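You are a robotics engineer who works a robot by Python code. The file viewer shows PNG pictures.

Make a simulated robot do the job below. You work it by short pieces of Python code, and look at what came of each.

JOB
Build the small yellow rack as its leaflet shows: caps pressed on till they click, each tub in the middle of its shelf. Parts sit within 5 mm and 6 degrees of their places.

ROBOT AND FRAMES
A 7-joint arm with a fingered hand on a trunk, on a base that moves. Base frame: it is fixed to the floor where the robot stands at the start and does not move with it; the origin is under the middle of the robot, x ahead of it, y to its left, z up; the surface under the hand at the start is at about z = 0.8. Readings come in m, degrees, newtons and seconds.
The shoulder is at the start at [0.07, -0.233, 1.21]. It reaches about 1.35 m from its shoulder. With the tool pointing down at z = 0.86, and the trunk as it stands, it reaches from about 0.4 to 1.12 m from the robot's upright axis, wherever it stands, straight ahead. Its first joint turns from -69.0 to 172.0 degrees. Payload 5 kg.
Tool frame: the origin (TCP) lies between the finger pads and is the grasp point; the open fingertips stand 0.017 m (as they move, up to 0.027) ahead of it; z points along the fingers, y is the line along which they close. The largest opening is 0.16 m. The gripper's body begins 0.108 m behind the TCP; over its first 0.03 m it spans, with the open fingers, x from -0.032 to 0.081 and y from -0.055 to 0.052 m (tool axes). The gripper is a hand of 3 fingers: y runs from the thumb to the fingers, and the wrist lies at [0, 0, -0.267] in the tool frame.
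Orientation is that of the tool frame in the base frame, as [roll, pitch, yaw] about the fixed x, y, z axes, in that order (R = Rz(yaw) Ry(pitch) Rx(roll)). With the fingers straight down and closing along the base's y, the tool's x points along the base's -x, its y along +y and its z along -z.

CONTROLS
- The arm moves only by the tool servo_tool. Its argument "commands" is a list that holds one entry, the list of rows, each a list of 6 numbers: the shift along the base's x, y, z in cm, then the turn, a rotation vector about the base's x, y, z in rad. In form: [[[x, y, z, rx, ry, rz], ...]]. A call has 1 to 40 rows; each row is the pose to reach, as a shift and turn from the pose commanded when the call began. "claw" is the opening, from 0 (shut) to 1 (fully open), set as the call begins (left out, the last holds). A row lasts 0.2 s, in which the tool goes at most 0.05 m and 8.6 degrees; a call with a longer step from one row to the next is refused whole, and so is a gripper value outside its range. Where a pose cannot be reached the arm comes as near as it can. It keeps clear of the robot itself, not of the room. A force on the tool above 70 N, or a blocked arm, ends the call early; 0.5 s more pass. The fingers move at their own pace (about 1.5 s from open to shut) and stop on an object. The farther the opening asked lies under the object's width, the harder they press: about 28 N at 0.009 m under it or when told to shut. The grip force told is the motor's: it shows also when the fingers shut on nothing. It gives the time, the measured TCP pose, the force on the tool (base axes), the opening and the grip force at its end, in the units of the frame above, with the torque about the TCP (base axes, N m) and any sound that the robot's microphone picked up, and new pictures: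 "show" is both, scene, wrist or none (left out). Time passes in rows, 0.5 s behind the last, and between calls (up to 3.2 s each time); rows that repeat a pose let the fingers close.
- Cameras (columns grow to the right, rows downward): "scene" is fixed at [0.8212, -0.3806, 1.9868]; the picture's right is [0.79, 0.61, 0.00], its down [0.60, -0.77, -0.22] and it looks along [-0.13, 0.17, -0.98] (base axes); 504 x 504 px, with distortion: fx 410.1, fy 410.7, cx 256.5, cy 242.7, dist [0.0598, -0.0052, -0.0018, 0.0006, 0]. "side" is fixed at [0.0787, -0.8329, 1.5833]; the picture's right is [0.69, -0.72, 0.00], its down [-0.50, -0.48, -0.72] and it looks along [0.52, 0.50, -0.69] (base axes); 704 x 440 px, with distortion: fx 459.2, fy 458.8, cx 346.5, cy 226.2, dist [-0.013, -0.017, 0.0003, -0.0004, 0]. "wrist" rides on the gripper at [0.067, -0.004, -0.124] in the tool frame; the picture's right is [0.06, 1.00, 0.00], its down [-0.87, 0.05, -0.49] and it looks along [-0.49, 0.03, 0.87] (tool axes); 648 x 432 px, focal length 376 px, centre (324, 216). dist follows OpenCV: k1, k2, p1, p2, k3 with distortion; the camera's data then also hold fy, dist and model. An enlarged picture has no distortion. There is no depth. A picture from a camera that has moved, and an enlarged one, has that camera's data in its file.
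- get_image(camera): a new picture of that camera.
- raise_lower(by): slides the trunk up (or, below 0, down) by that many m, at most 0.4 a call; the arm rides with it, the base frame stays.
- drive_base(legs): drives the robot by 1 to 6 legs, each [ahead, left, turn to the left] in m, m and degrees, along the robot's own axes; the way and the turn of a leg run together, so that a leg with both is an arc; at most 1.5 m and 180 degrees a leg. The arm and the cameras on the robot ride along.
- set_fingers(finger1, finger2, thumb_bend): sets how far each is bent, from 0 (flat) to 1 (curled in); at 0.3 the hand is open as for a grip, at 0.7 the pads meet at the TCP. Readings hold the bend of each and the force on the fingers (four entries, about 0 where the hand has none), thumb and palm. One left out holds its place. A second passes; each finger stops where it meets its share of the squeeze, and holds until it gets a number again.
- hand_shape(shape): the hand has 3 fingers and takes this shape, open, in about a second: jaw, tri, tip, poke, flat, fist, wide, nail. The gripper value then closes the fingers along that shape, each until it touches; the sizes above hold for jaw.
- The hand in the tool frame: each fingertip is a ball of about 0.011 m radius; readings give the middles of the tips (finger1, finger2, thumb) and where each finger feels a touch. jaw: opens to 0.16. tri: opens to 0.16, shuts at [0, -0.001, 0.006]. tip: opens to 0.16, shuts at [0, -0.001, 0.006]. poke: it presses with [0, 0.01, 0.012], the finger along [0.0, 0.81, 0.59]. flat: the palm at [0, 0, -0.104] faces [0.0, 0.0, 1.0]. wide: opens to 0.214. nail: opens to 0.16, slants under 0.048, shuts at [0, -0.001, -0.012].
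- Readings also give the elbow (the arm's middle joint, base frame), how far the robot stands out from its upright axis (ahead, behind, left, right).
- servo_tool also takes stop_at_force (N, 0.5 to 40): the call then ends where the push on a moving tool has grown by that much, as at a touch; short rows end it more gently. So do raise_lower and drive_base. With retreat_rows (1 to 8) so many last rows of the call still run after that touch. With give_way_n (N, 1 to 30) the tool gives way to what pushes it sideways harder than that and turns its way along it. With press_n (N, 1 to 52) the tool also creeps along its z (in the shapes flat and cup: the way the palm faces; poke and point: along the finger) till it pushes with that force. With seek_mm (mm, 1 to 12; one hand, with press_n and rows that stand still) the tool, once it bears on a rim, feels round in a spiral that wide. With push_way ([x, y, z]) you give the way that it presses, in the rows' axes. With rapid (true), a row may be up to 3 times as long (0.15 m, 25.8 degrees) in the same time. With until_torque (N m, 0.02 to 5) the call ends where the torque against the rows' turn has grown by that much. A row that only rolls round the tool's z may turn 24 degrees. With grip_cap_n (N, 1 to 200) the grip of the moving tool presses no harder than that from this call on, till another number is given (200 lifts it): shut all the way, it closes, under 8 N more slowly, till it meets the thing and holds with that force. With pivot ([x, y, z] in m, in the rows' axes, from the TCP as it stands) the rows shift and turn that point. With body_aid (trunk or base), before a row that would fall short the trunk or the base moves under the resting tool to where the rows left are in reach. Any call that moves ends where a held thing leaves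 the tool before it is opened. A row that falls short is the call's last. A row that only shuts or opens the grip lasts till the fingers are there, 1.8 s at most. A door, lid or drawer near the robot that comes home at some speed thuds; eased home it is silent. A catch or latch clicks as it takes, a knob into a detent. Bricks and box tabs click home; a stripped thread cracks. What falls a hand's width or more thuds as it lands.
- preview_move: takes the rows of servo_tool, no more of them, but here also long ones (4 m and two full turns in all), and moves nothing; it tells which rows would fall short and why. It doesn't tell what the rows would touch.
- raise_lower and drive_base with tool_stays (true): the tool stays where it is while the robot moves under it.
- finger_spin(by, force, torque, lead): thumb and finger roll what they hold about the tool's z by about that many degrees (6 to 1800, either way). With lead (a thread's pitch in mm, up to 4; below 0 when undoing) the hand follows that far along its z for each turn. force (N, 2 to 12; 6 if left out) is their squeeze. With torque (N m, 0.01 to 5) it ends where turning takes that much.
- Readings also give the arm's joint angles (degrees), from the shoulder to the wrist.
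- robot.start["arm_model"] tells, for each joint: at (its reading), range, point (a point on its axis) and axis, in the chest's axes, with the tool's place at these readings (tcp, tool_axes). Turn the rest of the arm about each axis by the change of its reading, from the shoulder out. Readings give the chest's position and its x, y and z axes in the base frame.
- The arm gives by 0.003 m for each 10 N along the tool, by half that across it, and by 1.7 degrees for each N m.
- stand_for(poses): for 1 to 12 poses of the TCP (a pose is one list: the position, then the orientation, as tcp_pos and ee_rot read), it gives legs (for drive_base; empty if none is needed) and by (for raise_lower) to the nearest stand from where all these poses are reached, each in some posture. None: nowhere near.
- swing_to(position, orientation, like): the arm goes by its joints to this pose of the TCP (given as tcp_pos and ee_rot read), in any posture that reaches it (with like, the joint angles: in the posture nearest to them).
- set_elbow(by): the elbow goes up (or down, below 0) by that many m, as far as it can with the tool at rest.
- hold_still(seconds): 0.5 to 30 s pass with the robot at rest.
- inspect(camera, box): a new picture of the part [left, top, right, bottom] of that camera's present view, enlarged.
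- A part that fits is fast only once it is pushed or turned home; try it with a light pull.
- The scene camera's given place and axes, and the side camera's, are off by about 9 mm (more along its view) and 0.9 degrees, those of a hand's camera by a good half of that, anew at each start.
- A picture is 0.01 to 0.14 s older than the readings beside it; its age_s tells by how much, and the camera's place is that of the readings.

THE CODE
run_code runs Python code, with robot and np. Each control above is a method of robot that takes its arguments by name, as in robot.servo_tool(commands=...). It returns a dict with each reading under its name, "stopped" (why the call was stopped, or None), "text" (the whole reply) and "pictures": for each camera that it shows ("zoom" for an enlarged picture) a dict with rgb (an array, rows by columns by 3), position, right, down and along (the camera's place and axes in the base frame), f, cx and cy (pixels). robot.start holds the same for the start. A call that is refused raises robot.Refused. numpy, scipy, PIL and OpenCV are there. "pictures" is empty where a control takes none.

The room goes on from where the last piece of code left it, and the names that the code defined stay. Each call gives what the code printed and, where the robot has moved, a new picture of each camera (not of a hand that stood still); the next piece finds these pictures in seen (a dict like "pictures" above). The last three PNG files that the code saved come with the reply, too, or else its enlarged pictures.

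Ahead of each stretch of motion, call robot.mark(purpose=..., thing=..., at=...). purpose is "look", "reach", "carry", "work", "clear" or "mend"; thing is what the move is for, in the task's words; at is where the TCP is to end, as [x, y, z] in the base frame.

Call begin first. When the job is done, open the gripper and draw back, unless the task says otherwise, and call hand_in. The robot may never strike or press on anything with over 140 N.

Request:
begin()

```text
The code runs in /workdir/runs/start0.
time_s: 0.0
tcp_pos: [0.5083, 0.2951, 1.0603]
ee_rot: [-180.0, -0.1, 180.0]
wrist_force: [0.0, -0.3, 0.4]
torque: [-0.03, 0.01, 0.02]
width: 0.16
grip_force: 0.1
shape: jaw
bend: [0.3, 0.3, 0.3]
finger forces: [0.0, 0.0, 0.0, 0.0, 0.0, 0.0]
fingertips: [[0.0151, 0.0905, 0.0068], [-0.0146, 0.0902, 0.0073], [0.0004, -0.0921, 0.0051]]
joint angles: [114.8, -6.7, -87.5, 102.9, -83.7, 23.6, 111.4]
elbow: [0.5724, -0.132, 1.4431]
trunk travel left (down, up): [-0.6, 0.34]
robot x, y, heading: [-0.0001, 0.0012, -0.2]
stands out: [0.672, 0.28, 0.397, 0.31]
chest position: [0.0042, -0.0, 1.2082]
chest axes: [[1.0, 0.0, -0.0042], [0.0, 1.0, 0.0004], [0.0042, -0.0004, 1.0]]
at 0 s; pictures: scene, wrist, side
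```

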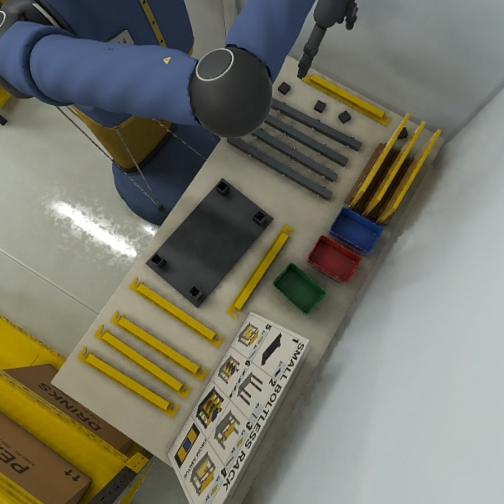

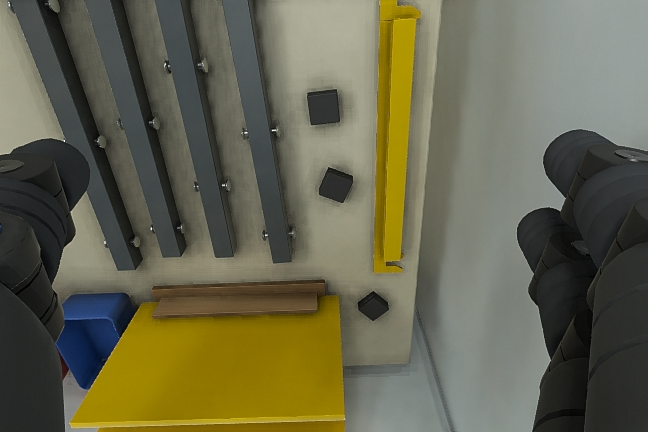

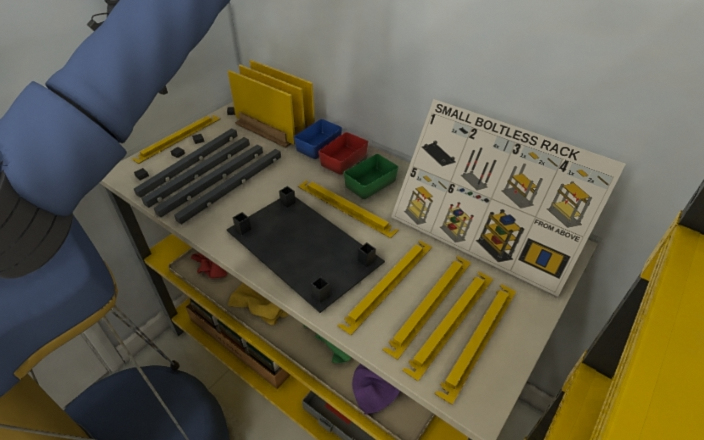

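```python
from PIL import Image
import cv2, os
print(robot.start.keys())
print(robot.start['arm_model'])
def save(p,name): 
    Image.fromarray(p['rgb'] if isinstance(p,dict) else p).save(name)
r=robot.inspect(camera='side',box=[385,90,635,305]); z=r['pictures']['zoom']; print(z['rgb'].shape,{k:v for k,v in z.items() if k!='rgb'}); save(z,'leaf.png')
print(r['text'])
```

```text
dict_keys(['stopped', 'text', 'time_s', 'tcp_pos', 'ee_rot', 'wrist_force', 'torque', 'width', 'grip_force', 'shape', 'bend', 'finger forces', 'fingertips', 'joint angles', 'elbow', 'trunk travel left (down, up)', 'robot x, y, heading', 'stands out', 'chest position', 'chest axes', 'pictures', 'arm_model'])
{'at': [114.76, -6.65, -87.49, 102.92, -83.71, 23.64, 111.43], 'range': [[-66.0, 170.0], [-23.0, 147.0], [-147.0, 147.0], [2.0, 144.0], [-84.0, 84.0], [-115.0, 115.0], [-172.0, 172.0]], 'point': [[0.0649, -0.1447, 0.0009], [0.0649, -0.2327, 0.0009], [0.2166, -0.2131, 0.0716], [0.5658, -0.1301, 0.2363], [0.4614, 0.2818, 0.2078], [0.4972, 0.2956, 0.1218], [0.4976, 0.2955, 0.0668]], 'axis': [[0.0, -1.0, 0.0004], [0.4226, -0.0004, -0.9063], [0.9002, 0.1161, 0.4197], [-0.4176, -0.0432, 0.9076], [0.8498, 0.335, 0.407], [-0.3655, 0.9308, -0.0031], [0.0072, -0.0005, -1.0]], 'slides': [False, False, False, False, False, False, False], 'tcp': [0.4991, 0.2954, -0.145], 'tool_axes': [[-1.0, 0.0, -0.0072], [0.0, 1.0, -0.0005], [0.0072, -0.0005, -1.0]]}
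(442, 704, 3) {'position': array([ 0.0787, -0.8329,  1.5833]), 'right': array([ 0.689 , -0.7248,  0.    ]), 'down': array([-0.5032, -0.4784, -0.7197]), 'along': array([ 0.5216,  0.4958, -0.6943]), 'f': 932.3, 'cx': 16.5, 'cy': 280.1, 'age_s': 0.085}
2.03 times; it has an f, cx and cy of its own
at 0 s; pictures: leaf.png
```

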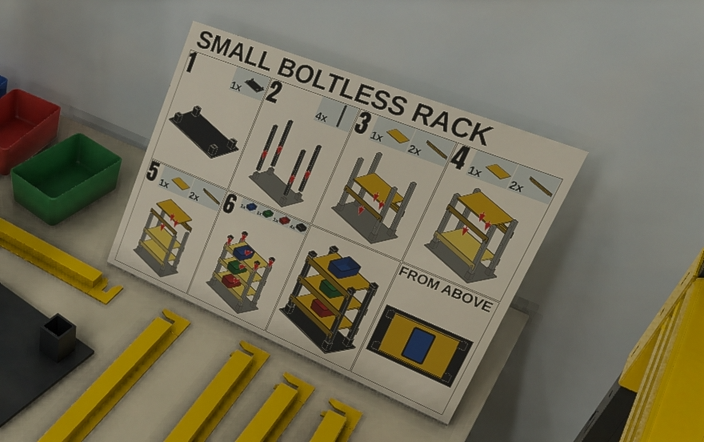

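```python
def zoom(cam,box,name):
    r=robot.inspect(camera=cam,box=box); z=r['pictures']['zoom']; save(z,name); return z
z1=zoom('side',[410,105,520,195],'l1.png')
z2=zoom('side',[490,135,620,245],'l2.png')
z3=zoom('side',[390,165,490,255],'l3.png')
```

```text
at 0 s; pictures: l1.png, l2.png, l3.png
```

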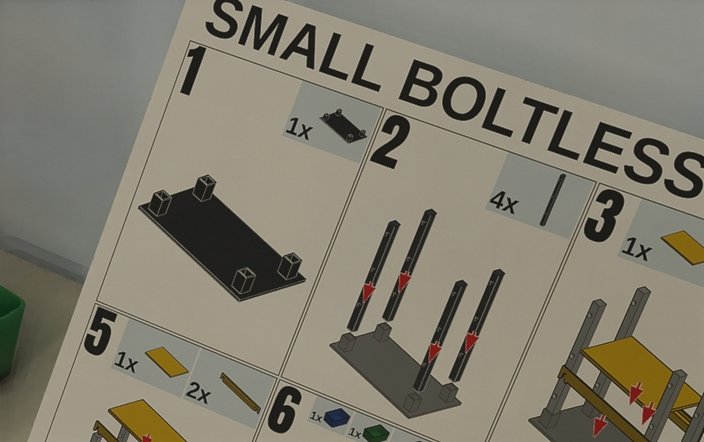

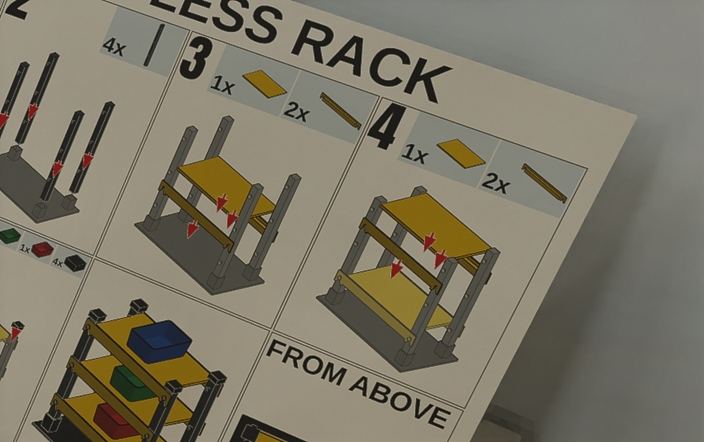

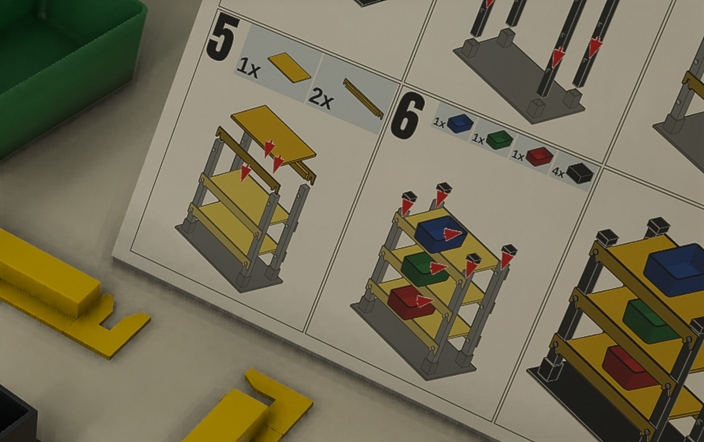

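```python
z1=zoom('side',[465,195,590,295],'l1.png')
z2=zoom('scene',[165,305,315,504],'l2.png')
z3=zoom('side',[430,178,530,272],'l3.png')
```

```text
at 0 s; pictures: l1.png, l2.png, l3.png
```

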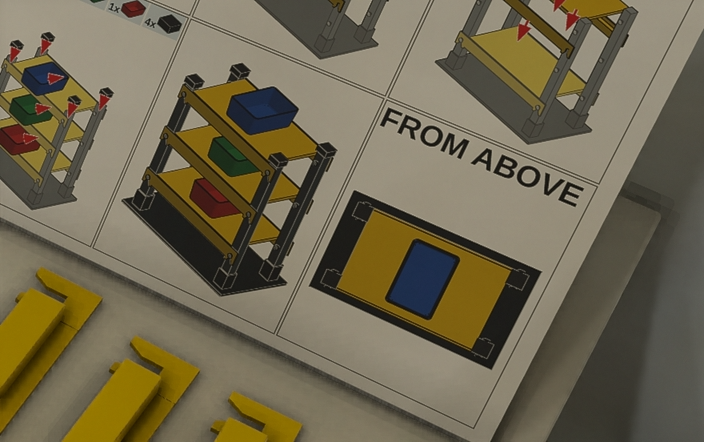

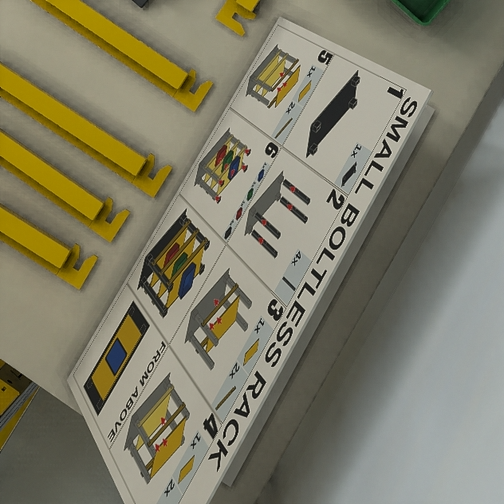

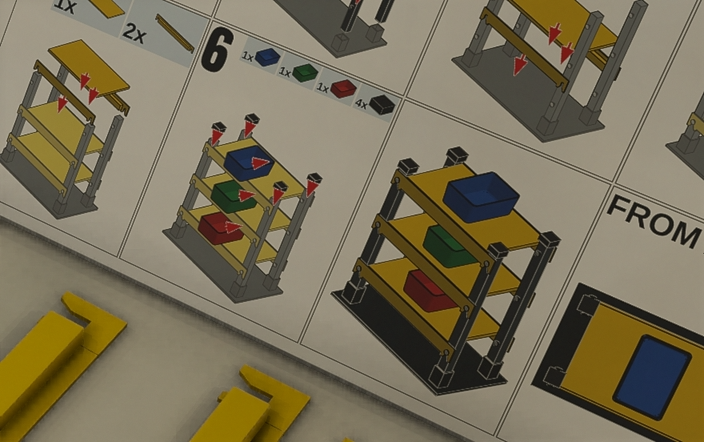

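```python
def zoom2(cam,box,name,s=2):
    r=robot.inspect(camera=cam,box=box); z=r['pictures']['zoom']
    Image.fromarray(z['rgb']).resize((z['rgb'].shape[1]*s,z['rgb'].shape[0]*s),Image.LANCZOS).save(name); return z
z1=zoom2('side',[460,200,560,270],'l1.png')
z2=zoom2('side',[450,135,550,210],'l2.png')
z3=zoom2('side',[490,220,600,290],'l3.png')
```

```text
at 0 s; pictures: l1.png, l2.png, l3.png
```

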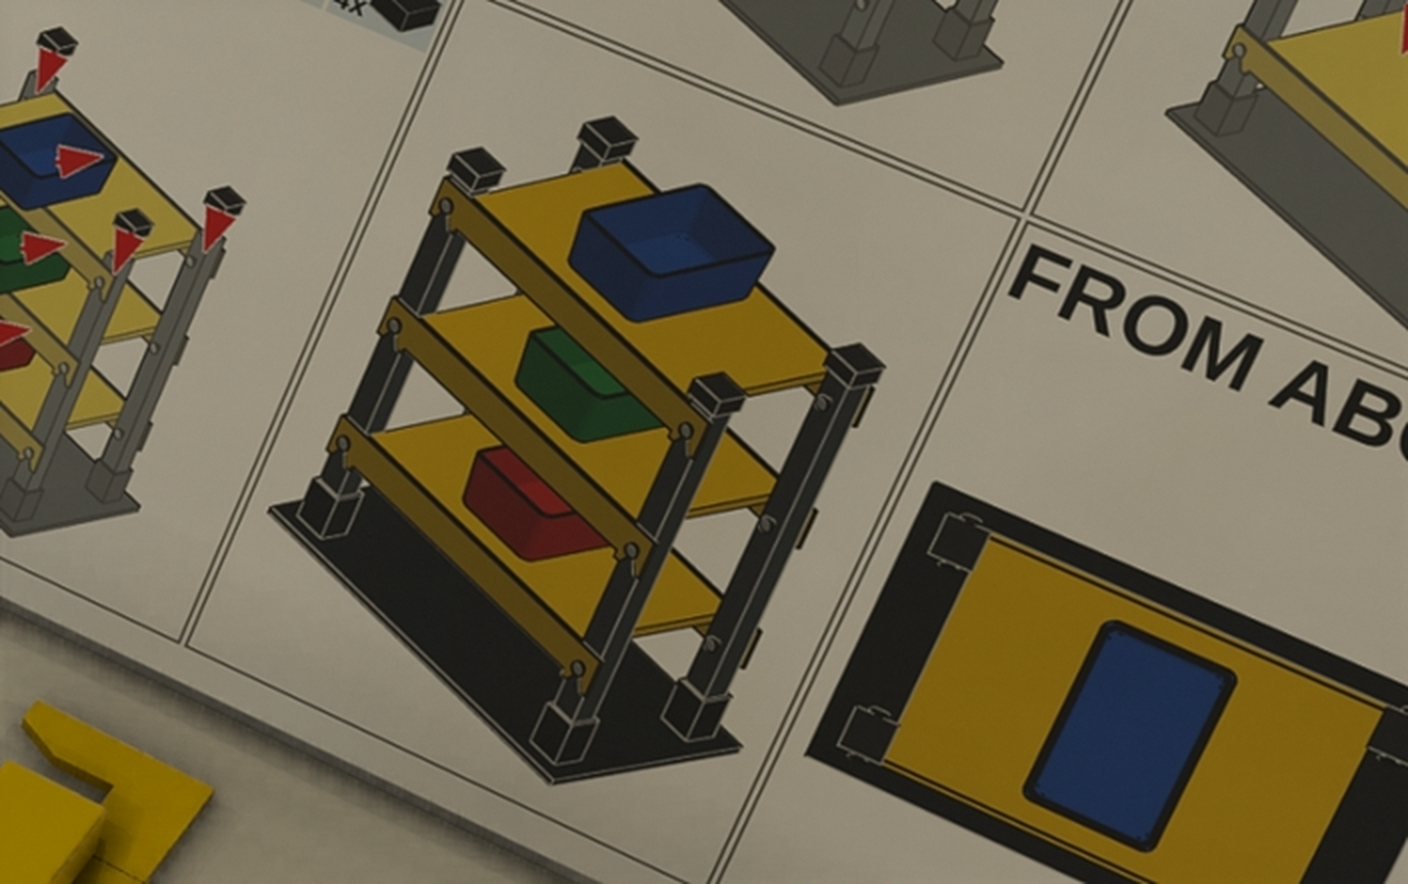

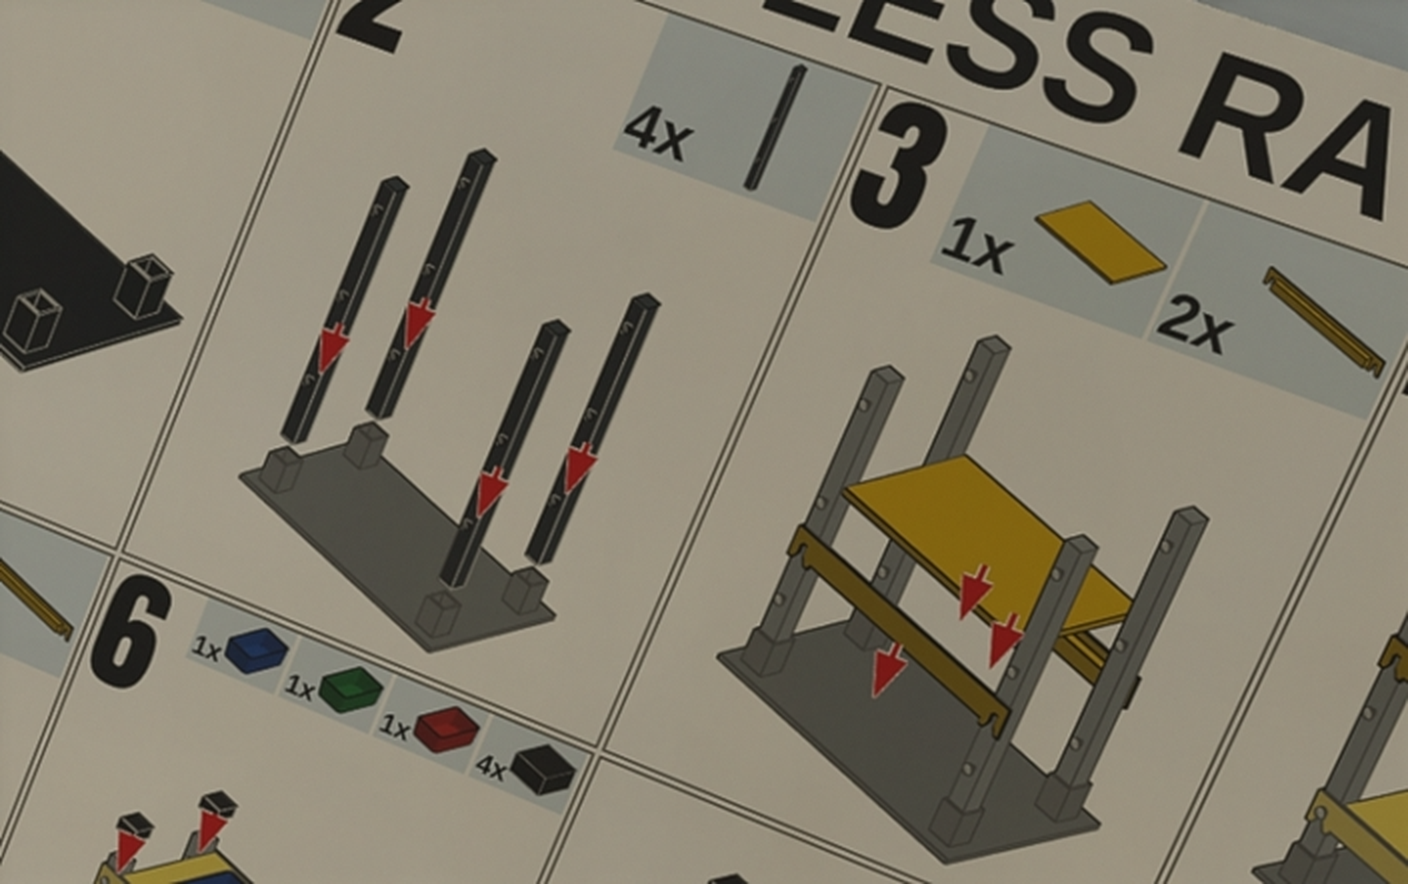

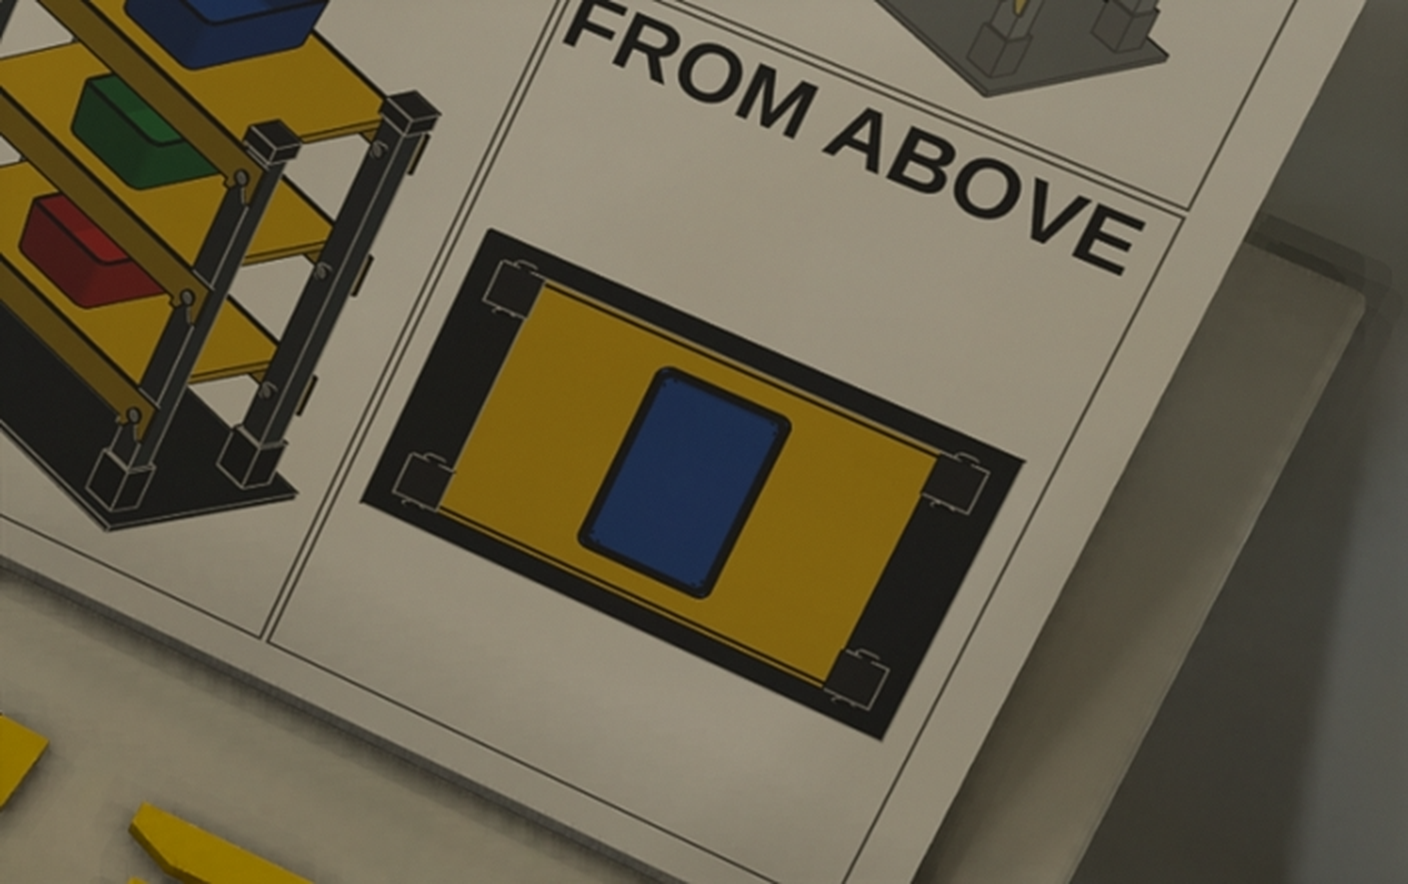

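```python
z1=zoom2('side',[215,170,405,320],'l1.png')
z2=zoom2('side',[120,100,300,230],'l2.png')
z3=zoom2('side',[330,235,530,410],'l3.png')
```

```text
at 0 s; pictures: l1.png, l2.png, l3.png
```

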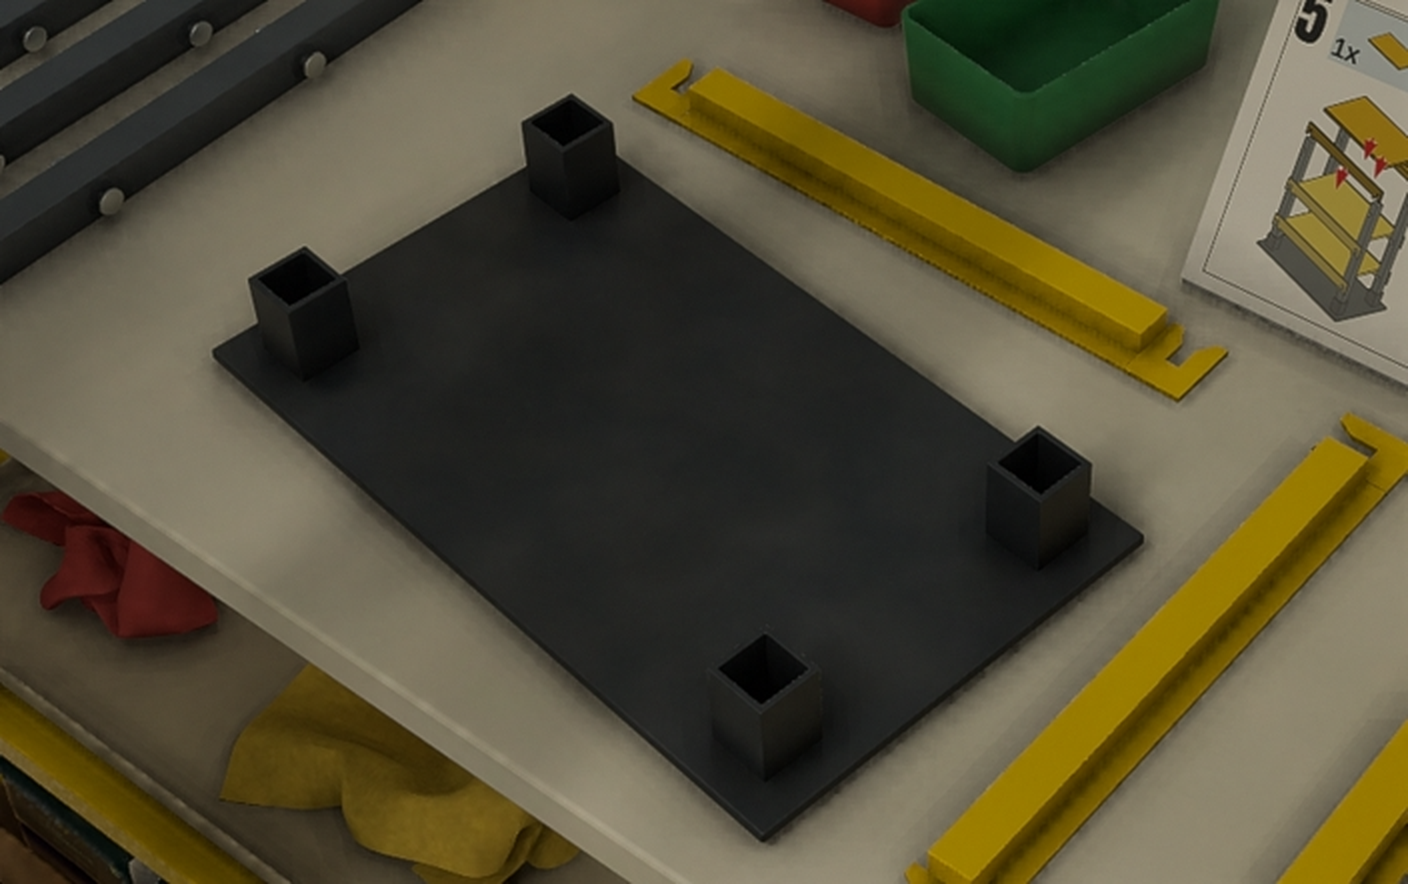

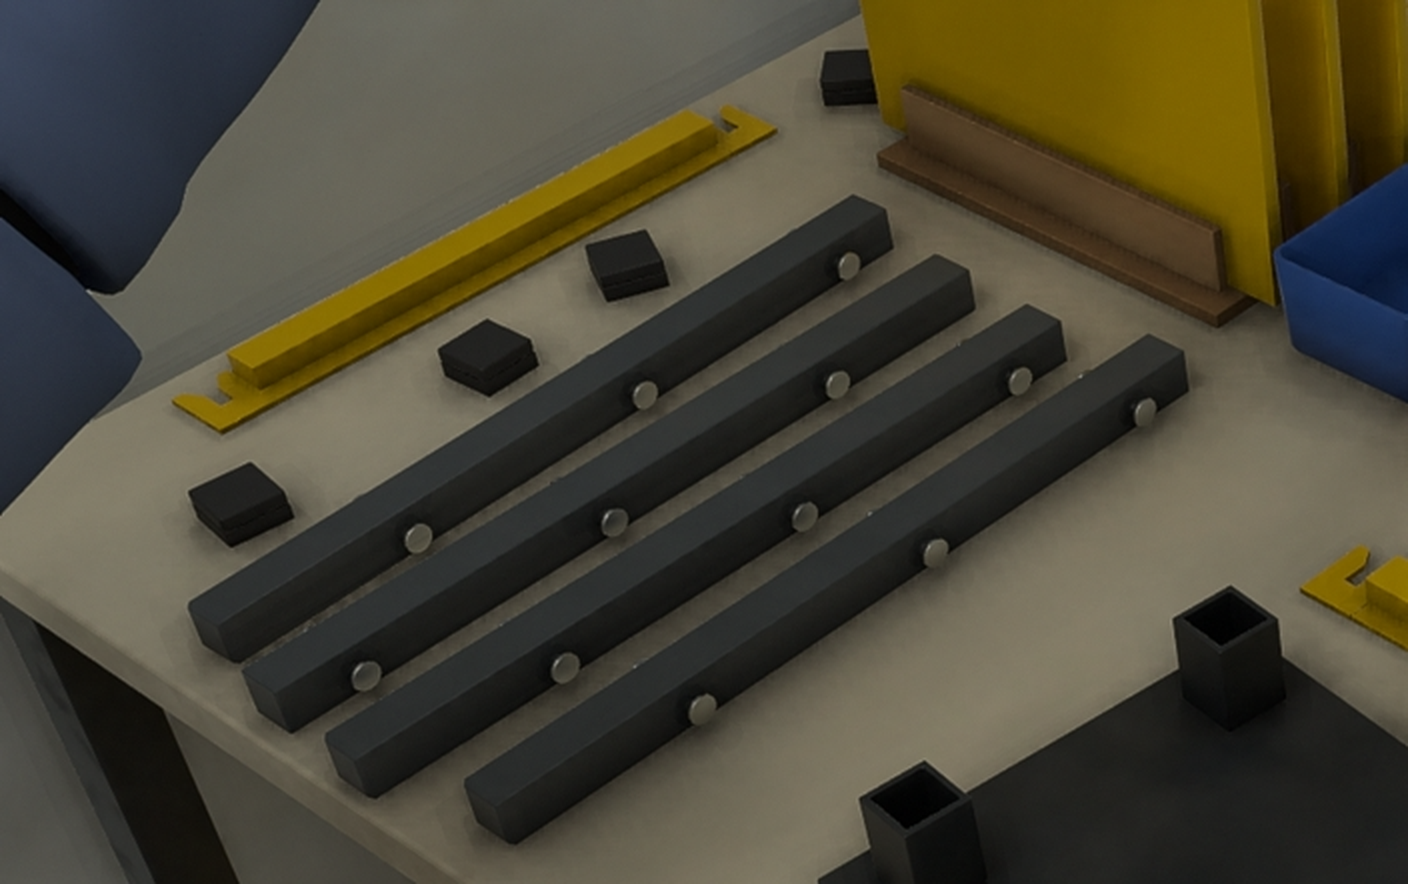

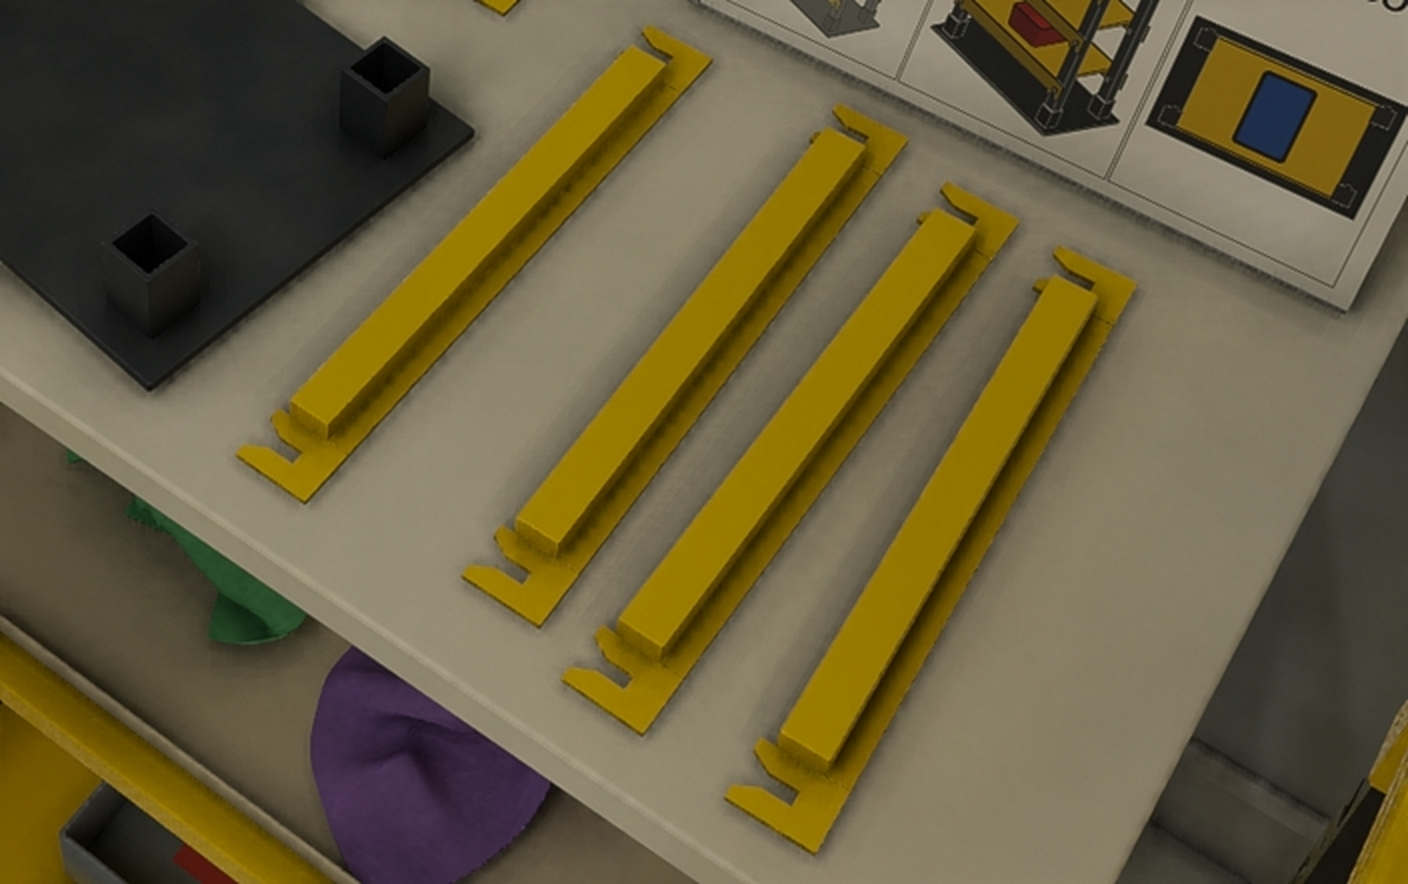

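```python
z1=zoom2('scene',[140,165,300,325],'l1.png')
z2=zoom2('scene',[220,60,400,240],'l2.png')
z3=zoom2('scene',[70,265,230,425],'l3.png')
```

```text
at 0 s; pictures: l1.png, l2.png, l3.png
```

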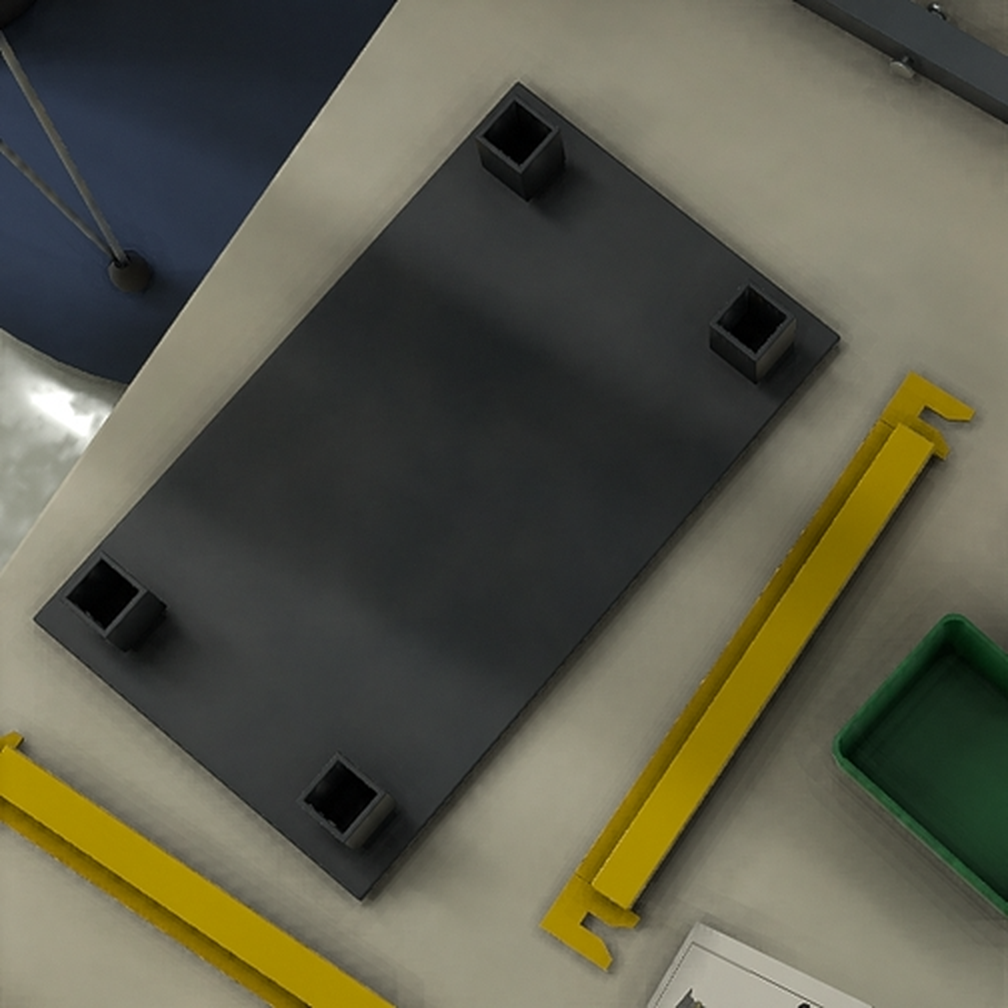

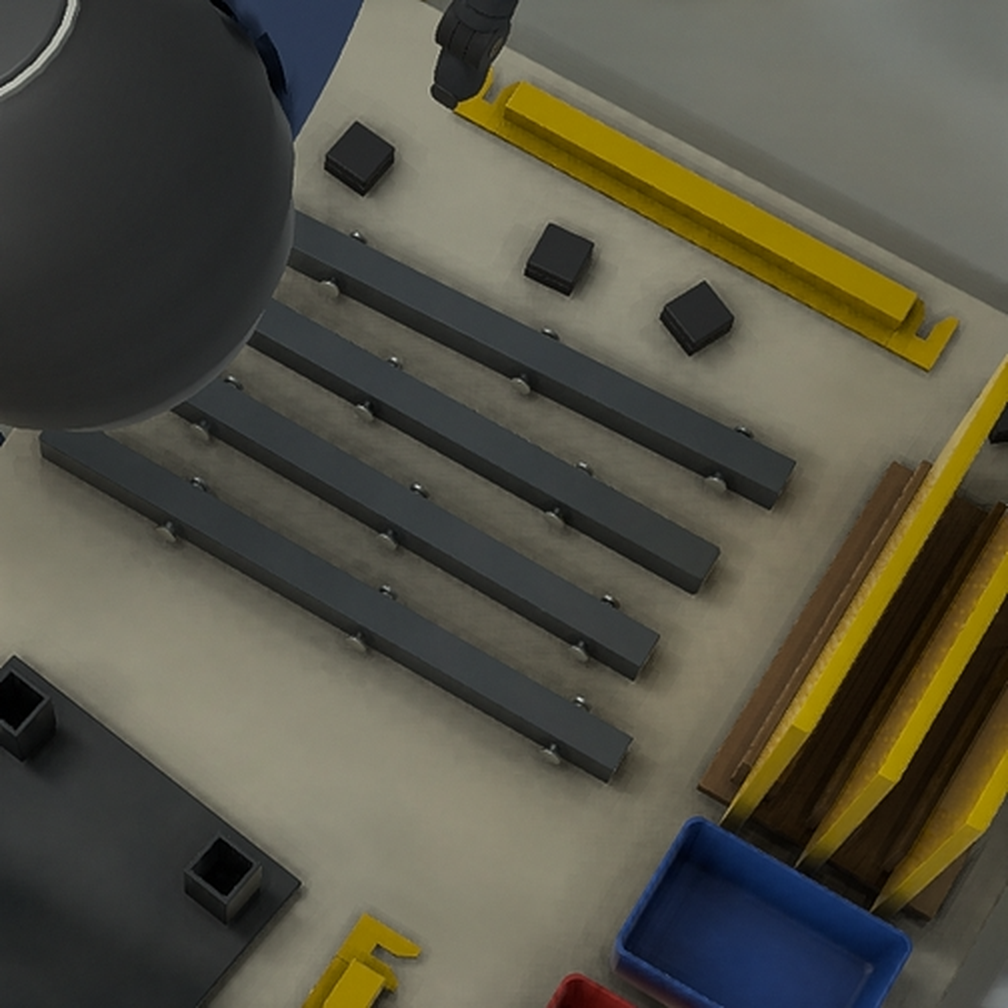

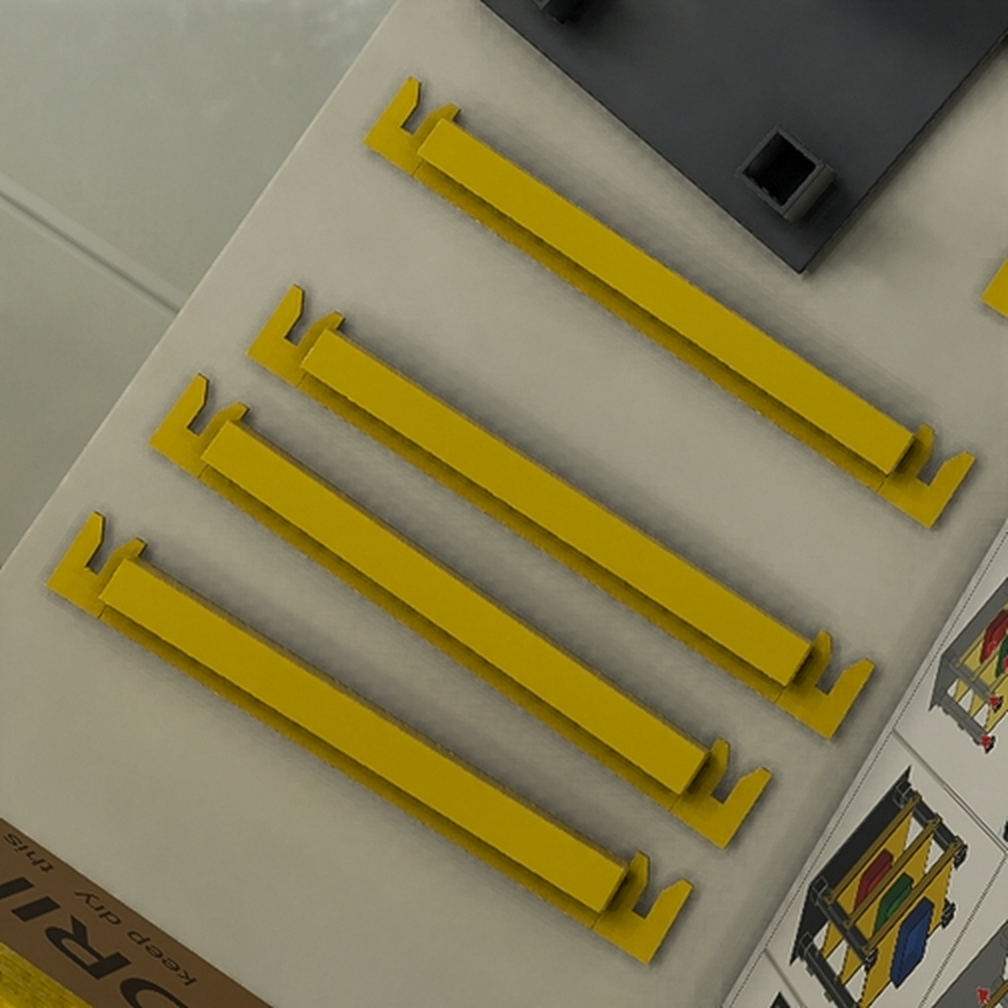

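```python
print({k:v for k,v in robot.start['pictures']['wrist'].items() if k!='rgb'})
print({k:v for k,v in robot.start['pictures']['scene'].items() if k!='rgb'})
print({k:v for k,v in robot.start['pictures']['side'].items() if k!='rgb'})
z1=zoom2('wrist',[90,110,330,290],'l1.png')
z2=zoom2('wrist',[280,170,440,330],'l2.png')
z3=zoom2('wrist',[290,0,450,130],'l3.png')
print({k:v for k,v in z3.items() if k!='rgb'})
import time
```

```text
{'position': array([0.4424, 0.2893, 1.1844]), 'right': array([-0.0617,  0.9981,  0.    ]), 'down': array([0.8696, 0.0538, 0.4909]), 'along': array([ 0.4899,  0.0303, -0.8713]), 'f': 376.5, 'cx': 324.0, 'cy': 216.0, 'age_s': 0.036}
{'position': array([ 0.8212, -0.3806,  1.9868]), 'right': array([0.7921, 0.6104, 0.    ]), 'down': array([ 0.596 , -0.7734, -0.216 ]), 'along': array([-0.1318,  0.1711, -0.9764]), 'f': 410.1, 'cx': 256.5, 'cy': 242.7, 'fy': 410.7, 'dist': array([ 0.0598, -0.0052, -0.0018,  0.0006,  0.    ]), 'model': 'radial', 'age_s': 0.094}
{'position': array([ 0.0787, -0.8329,  1.5833]), 'right': array([ 0.689 , -0.7248,  0.    ]), 'down': array([-0.5032, -0.4784, -0.7197]), 'along': array([ 0.5216,  0.4958, -0.6943]), 'f': 459.2, 'cx': 346.5, 'cy': 226.2, 'fy': 458.8, 'dist': array([-0.013 , -0.017 ,  0.0003, -0.0004,  0.    ]), 'model': 'radial', 'age_s': 0.085}
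{'position': array([0.4424, 0.2893, 1.1844]), 'right': array([-0.0617,  0.9981,  0.    ]), 'down': array([0.8696, 0.0538, 0.4909]), 'along': array([ 0.4899,  0.0303, -0.8713]), 'f': 1251.1, 'cx': 171.1, 'cy': 717.8, 'age_s': 0.036}
at 0 s; pictures: l1.png, l2.png, l3.png
```

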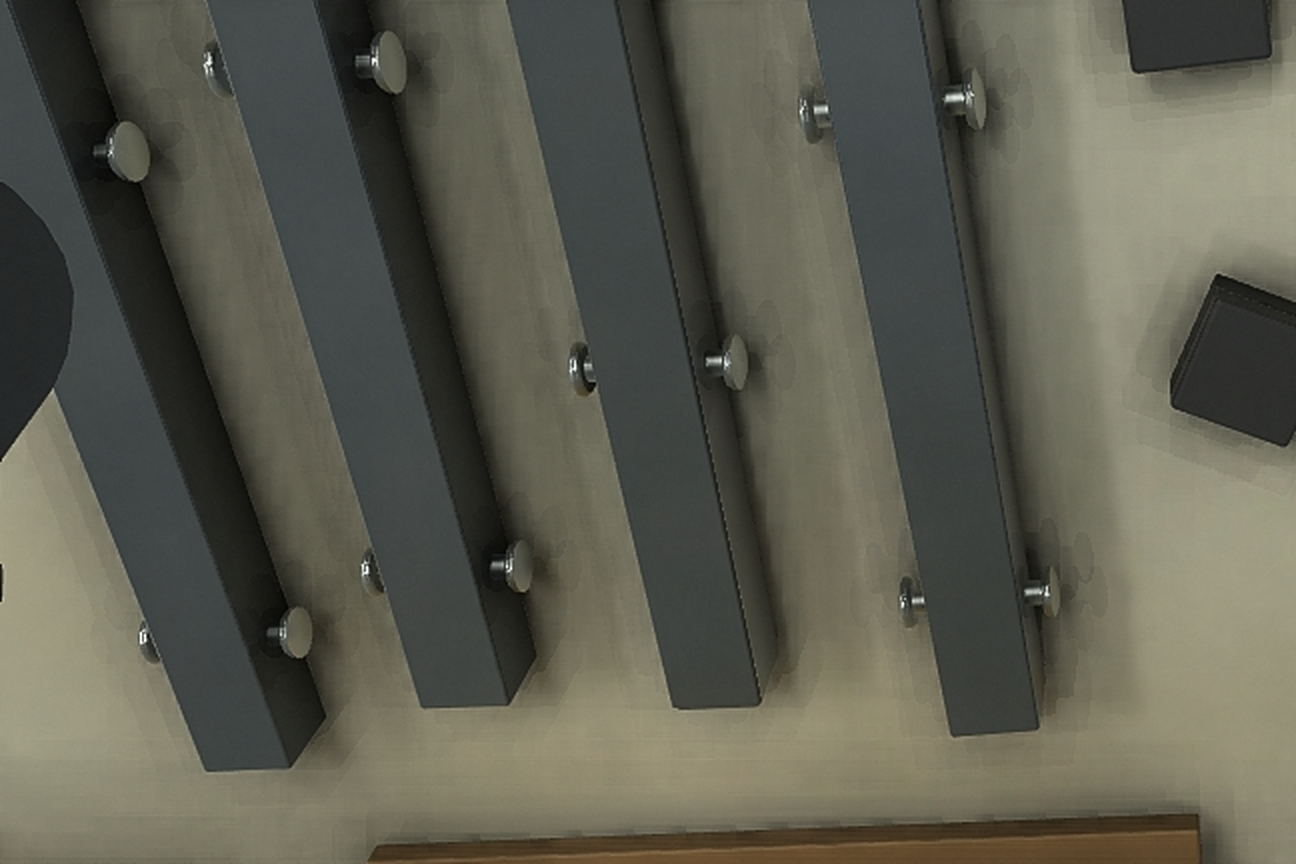

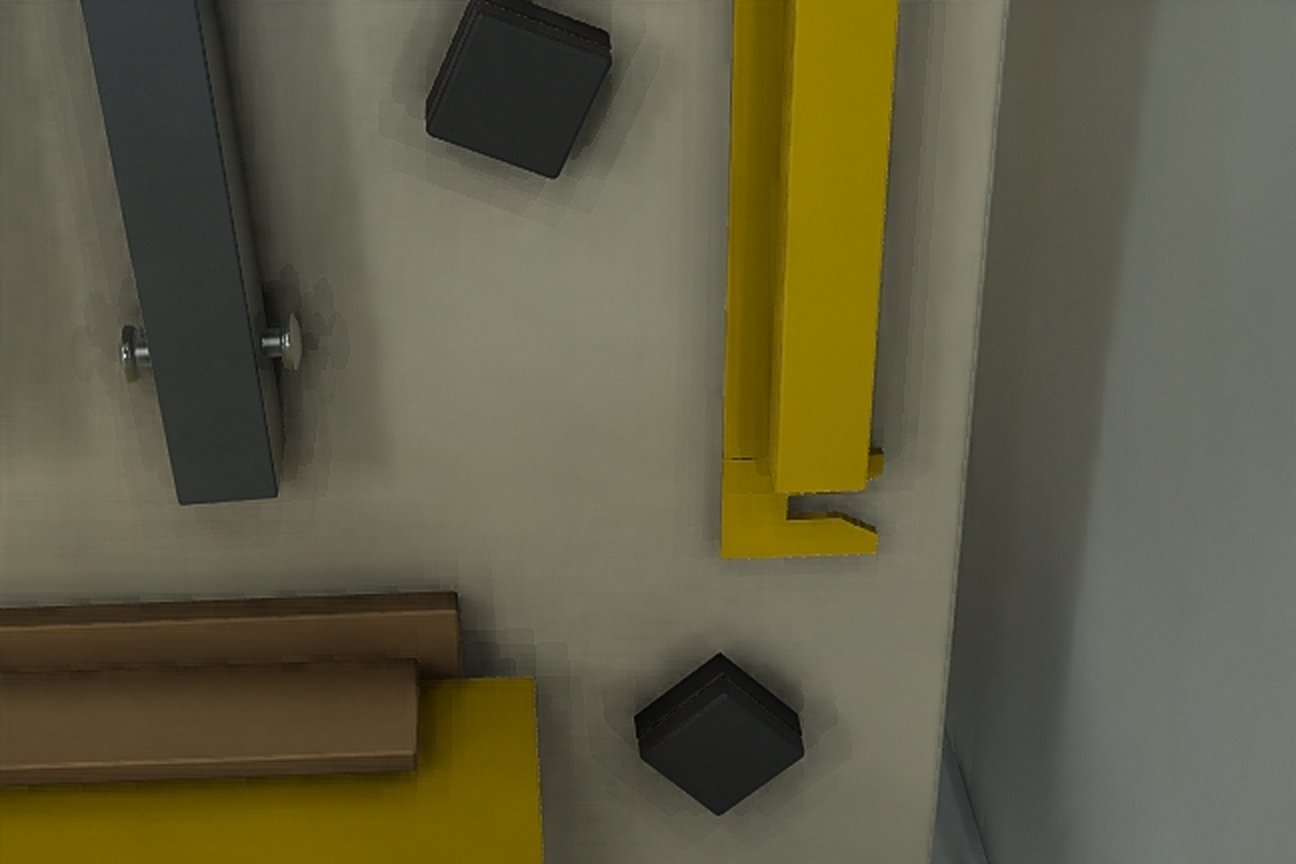

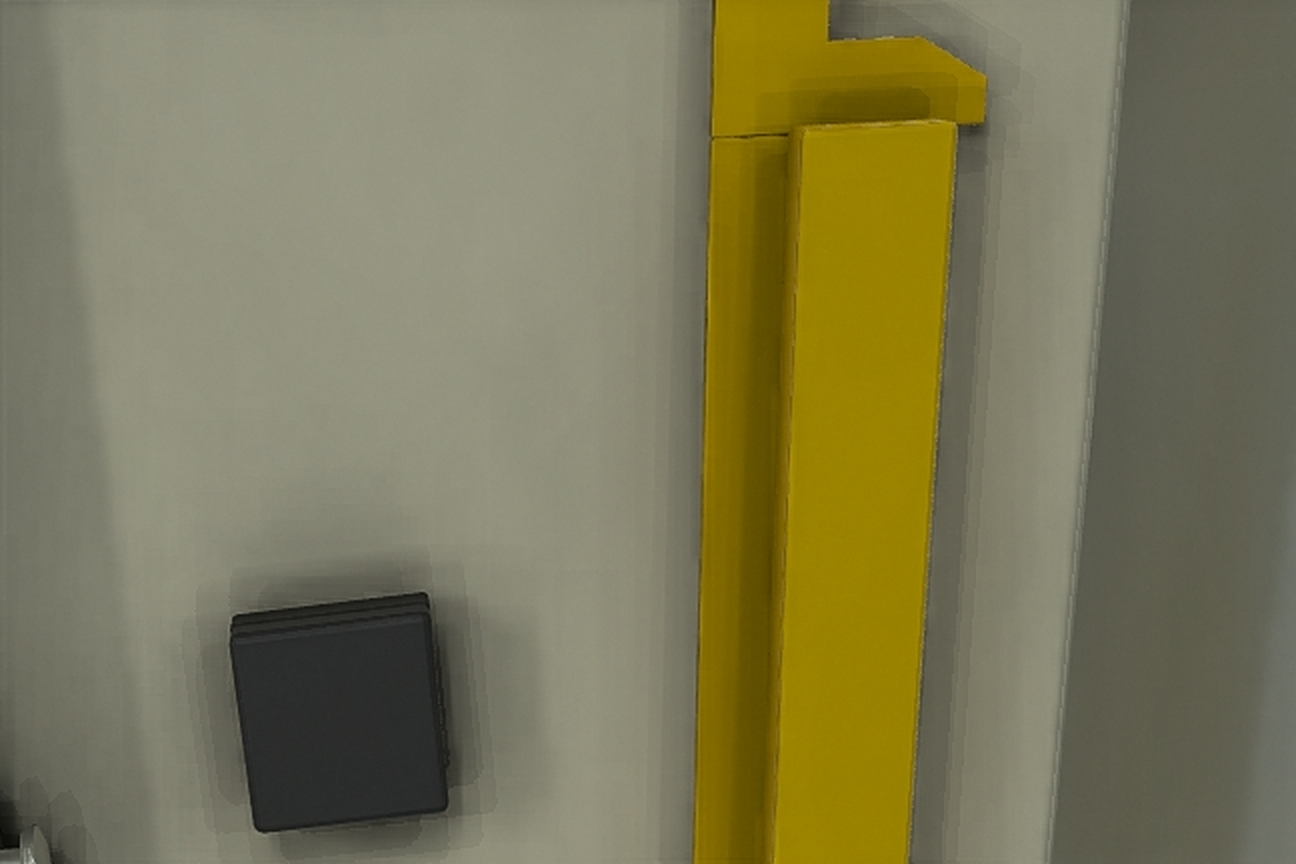

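```python
from scipy.spatial.transform import Rotation as Rot
from scipy.optimize import least_squares
from scipy import ndimage as ndi
import pickle, copy
np.set_printoptions(precision=4,suppress=True,linewidth=160)
SZ={'scene':(504,504),'side':(704,440),'wrist':(648,432)}
def mosaic(cam,box=None,Z=6):
    W,H=SZ[cam]
    if box is None: box=[0,0,W,H]
    tw,th=W/Z,H/Z
    nx=max(1,int(np.ceil((box[2]-box[0]-tw)/(tw*0.88)))+1); ny=max(1,int(np.ceil((box[3]-box[1]-th)/(th*0.88)))+1)
    xs=np.linspace(box[0],max(box[0],box[2]-tw),nx); ys=np.linspace(box[1],max(box[1],box[3]-th),ny)
    tiles=[]
    for y in ys:
        for x in xs:
            x=min(x,W-tw); y=min(y,H-th)
            z=robot.inspect(camera=cam,box=[float(x),float(y),float(x+tw),float(y+th)])['pictures']['zoom']
            tiles.append(z)
    f=float(np.median([t['f'] for t in tiles]))
    x0=min(-t['cx']/t['f'] for t in tiles); x1=max((t['rgb'].shape[1]-t['cx'])/t['f'] for t in tiles)
    y0=min(-t['cy']/t['f'] for t in tiles); y1=max((t['rgb'].shape[0]-t['cy'])/t['f'] for t in tiles)
    cx=-x0*f; cy=-y0*f; Wm=int((x1-x0)*f); Hm=int((y1-y0)*f)
    acc=np.zeros((Hm,Wm,3),np.float32); wt=np.zeros((Hm,Wm),np.float32)
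    for t in tiles:
        s=f/t['f']; h,w=t['rgb'].shape[:2]
        # continuous coords: U=cx+s*(u-tcx); index=U-0.5
        M=np.array([[s,0,cx+s*(0.5-t['cx'])-0.5],[0,s,cy+s*(0.5-t['cy'])-0.5]])
        wy=np.minimum(np.arange(h)+1,h-np.arange(h)).clip(0,20); wx=np.minimum(np.arange(w)+1,w-np.arange(w)).clip(0,20)
        ww=(wy[:,None]*wx[None,:]).astype(np.float32)**2
        a0=max(0,int(M[0,2])-2); b0=max(0,int(M[1,2])-2); a1=min(Wm,int(M[0,2]+s*w)+3); b1=min(Hm,int(M[1,2]+s*h)+3)
        M2=M.copy(); M2[0,2]-=a0; M2[1,2]-=b0
        im=cv2.warpAffine(t['rgb'].astype(np.float32),M2,(a1-a0,b1-b0),flags=cv2.INTER_LINEAR,borderMode=cv2.BORDER_REPLICATE)
        w2=cv2.warpAffine(ww,M2,(a1-a0,b1-b0),flags=cv2.INTER_LINEAR)
        acc[b0:b1,a0:a1]+=im*w2[...,None]; wt[b0:b1,a0:a1]+=w2
    img=(acc/np.maximum(wt,1e-6)[...,None]).clip(0,255).astype(np.uint8)
    t=tiles[0]
    return dict(rgb=img,f=f,cx=cx,cy=cy,position=np.array(t['position']),right=np.array(t['right']),down=np.array(t['down']),along=np.array(t['along']),cam=cam)
t0=time.time()
S0=mosaic('scene',[40,40,460,504]); print(time.time()-t0,S0['rgb'].shape,S0['f'])
save(cv2.resize(S0['rgb'],None,fx=0.5,fy=0.5,interpolation=cv2.INTER_AREA),'l1.png')
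```

```text
39.483304023742676 (2764, 2512, 3) 2479.9
at 0 s; pictures: l1.png
```

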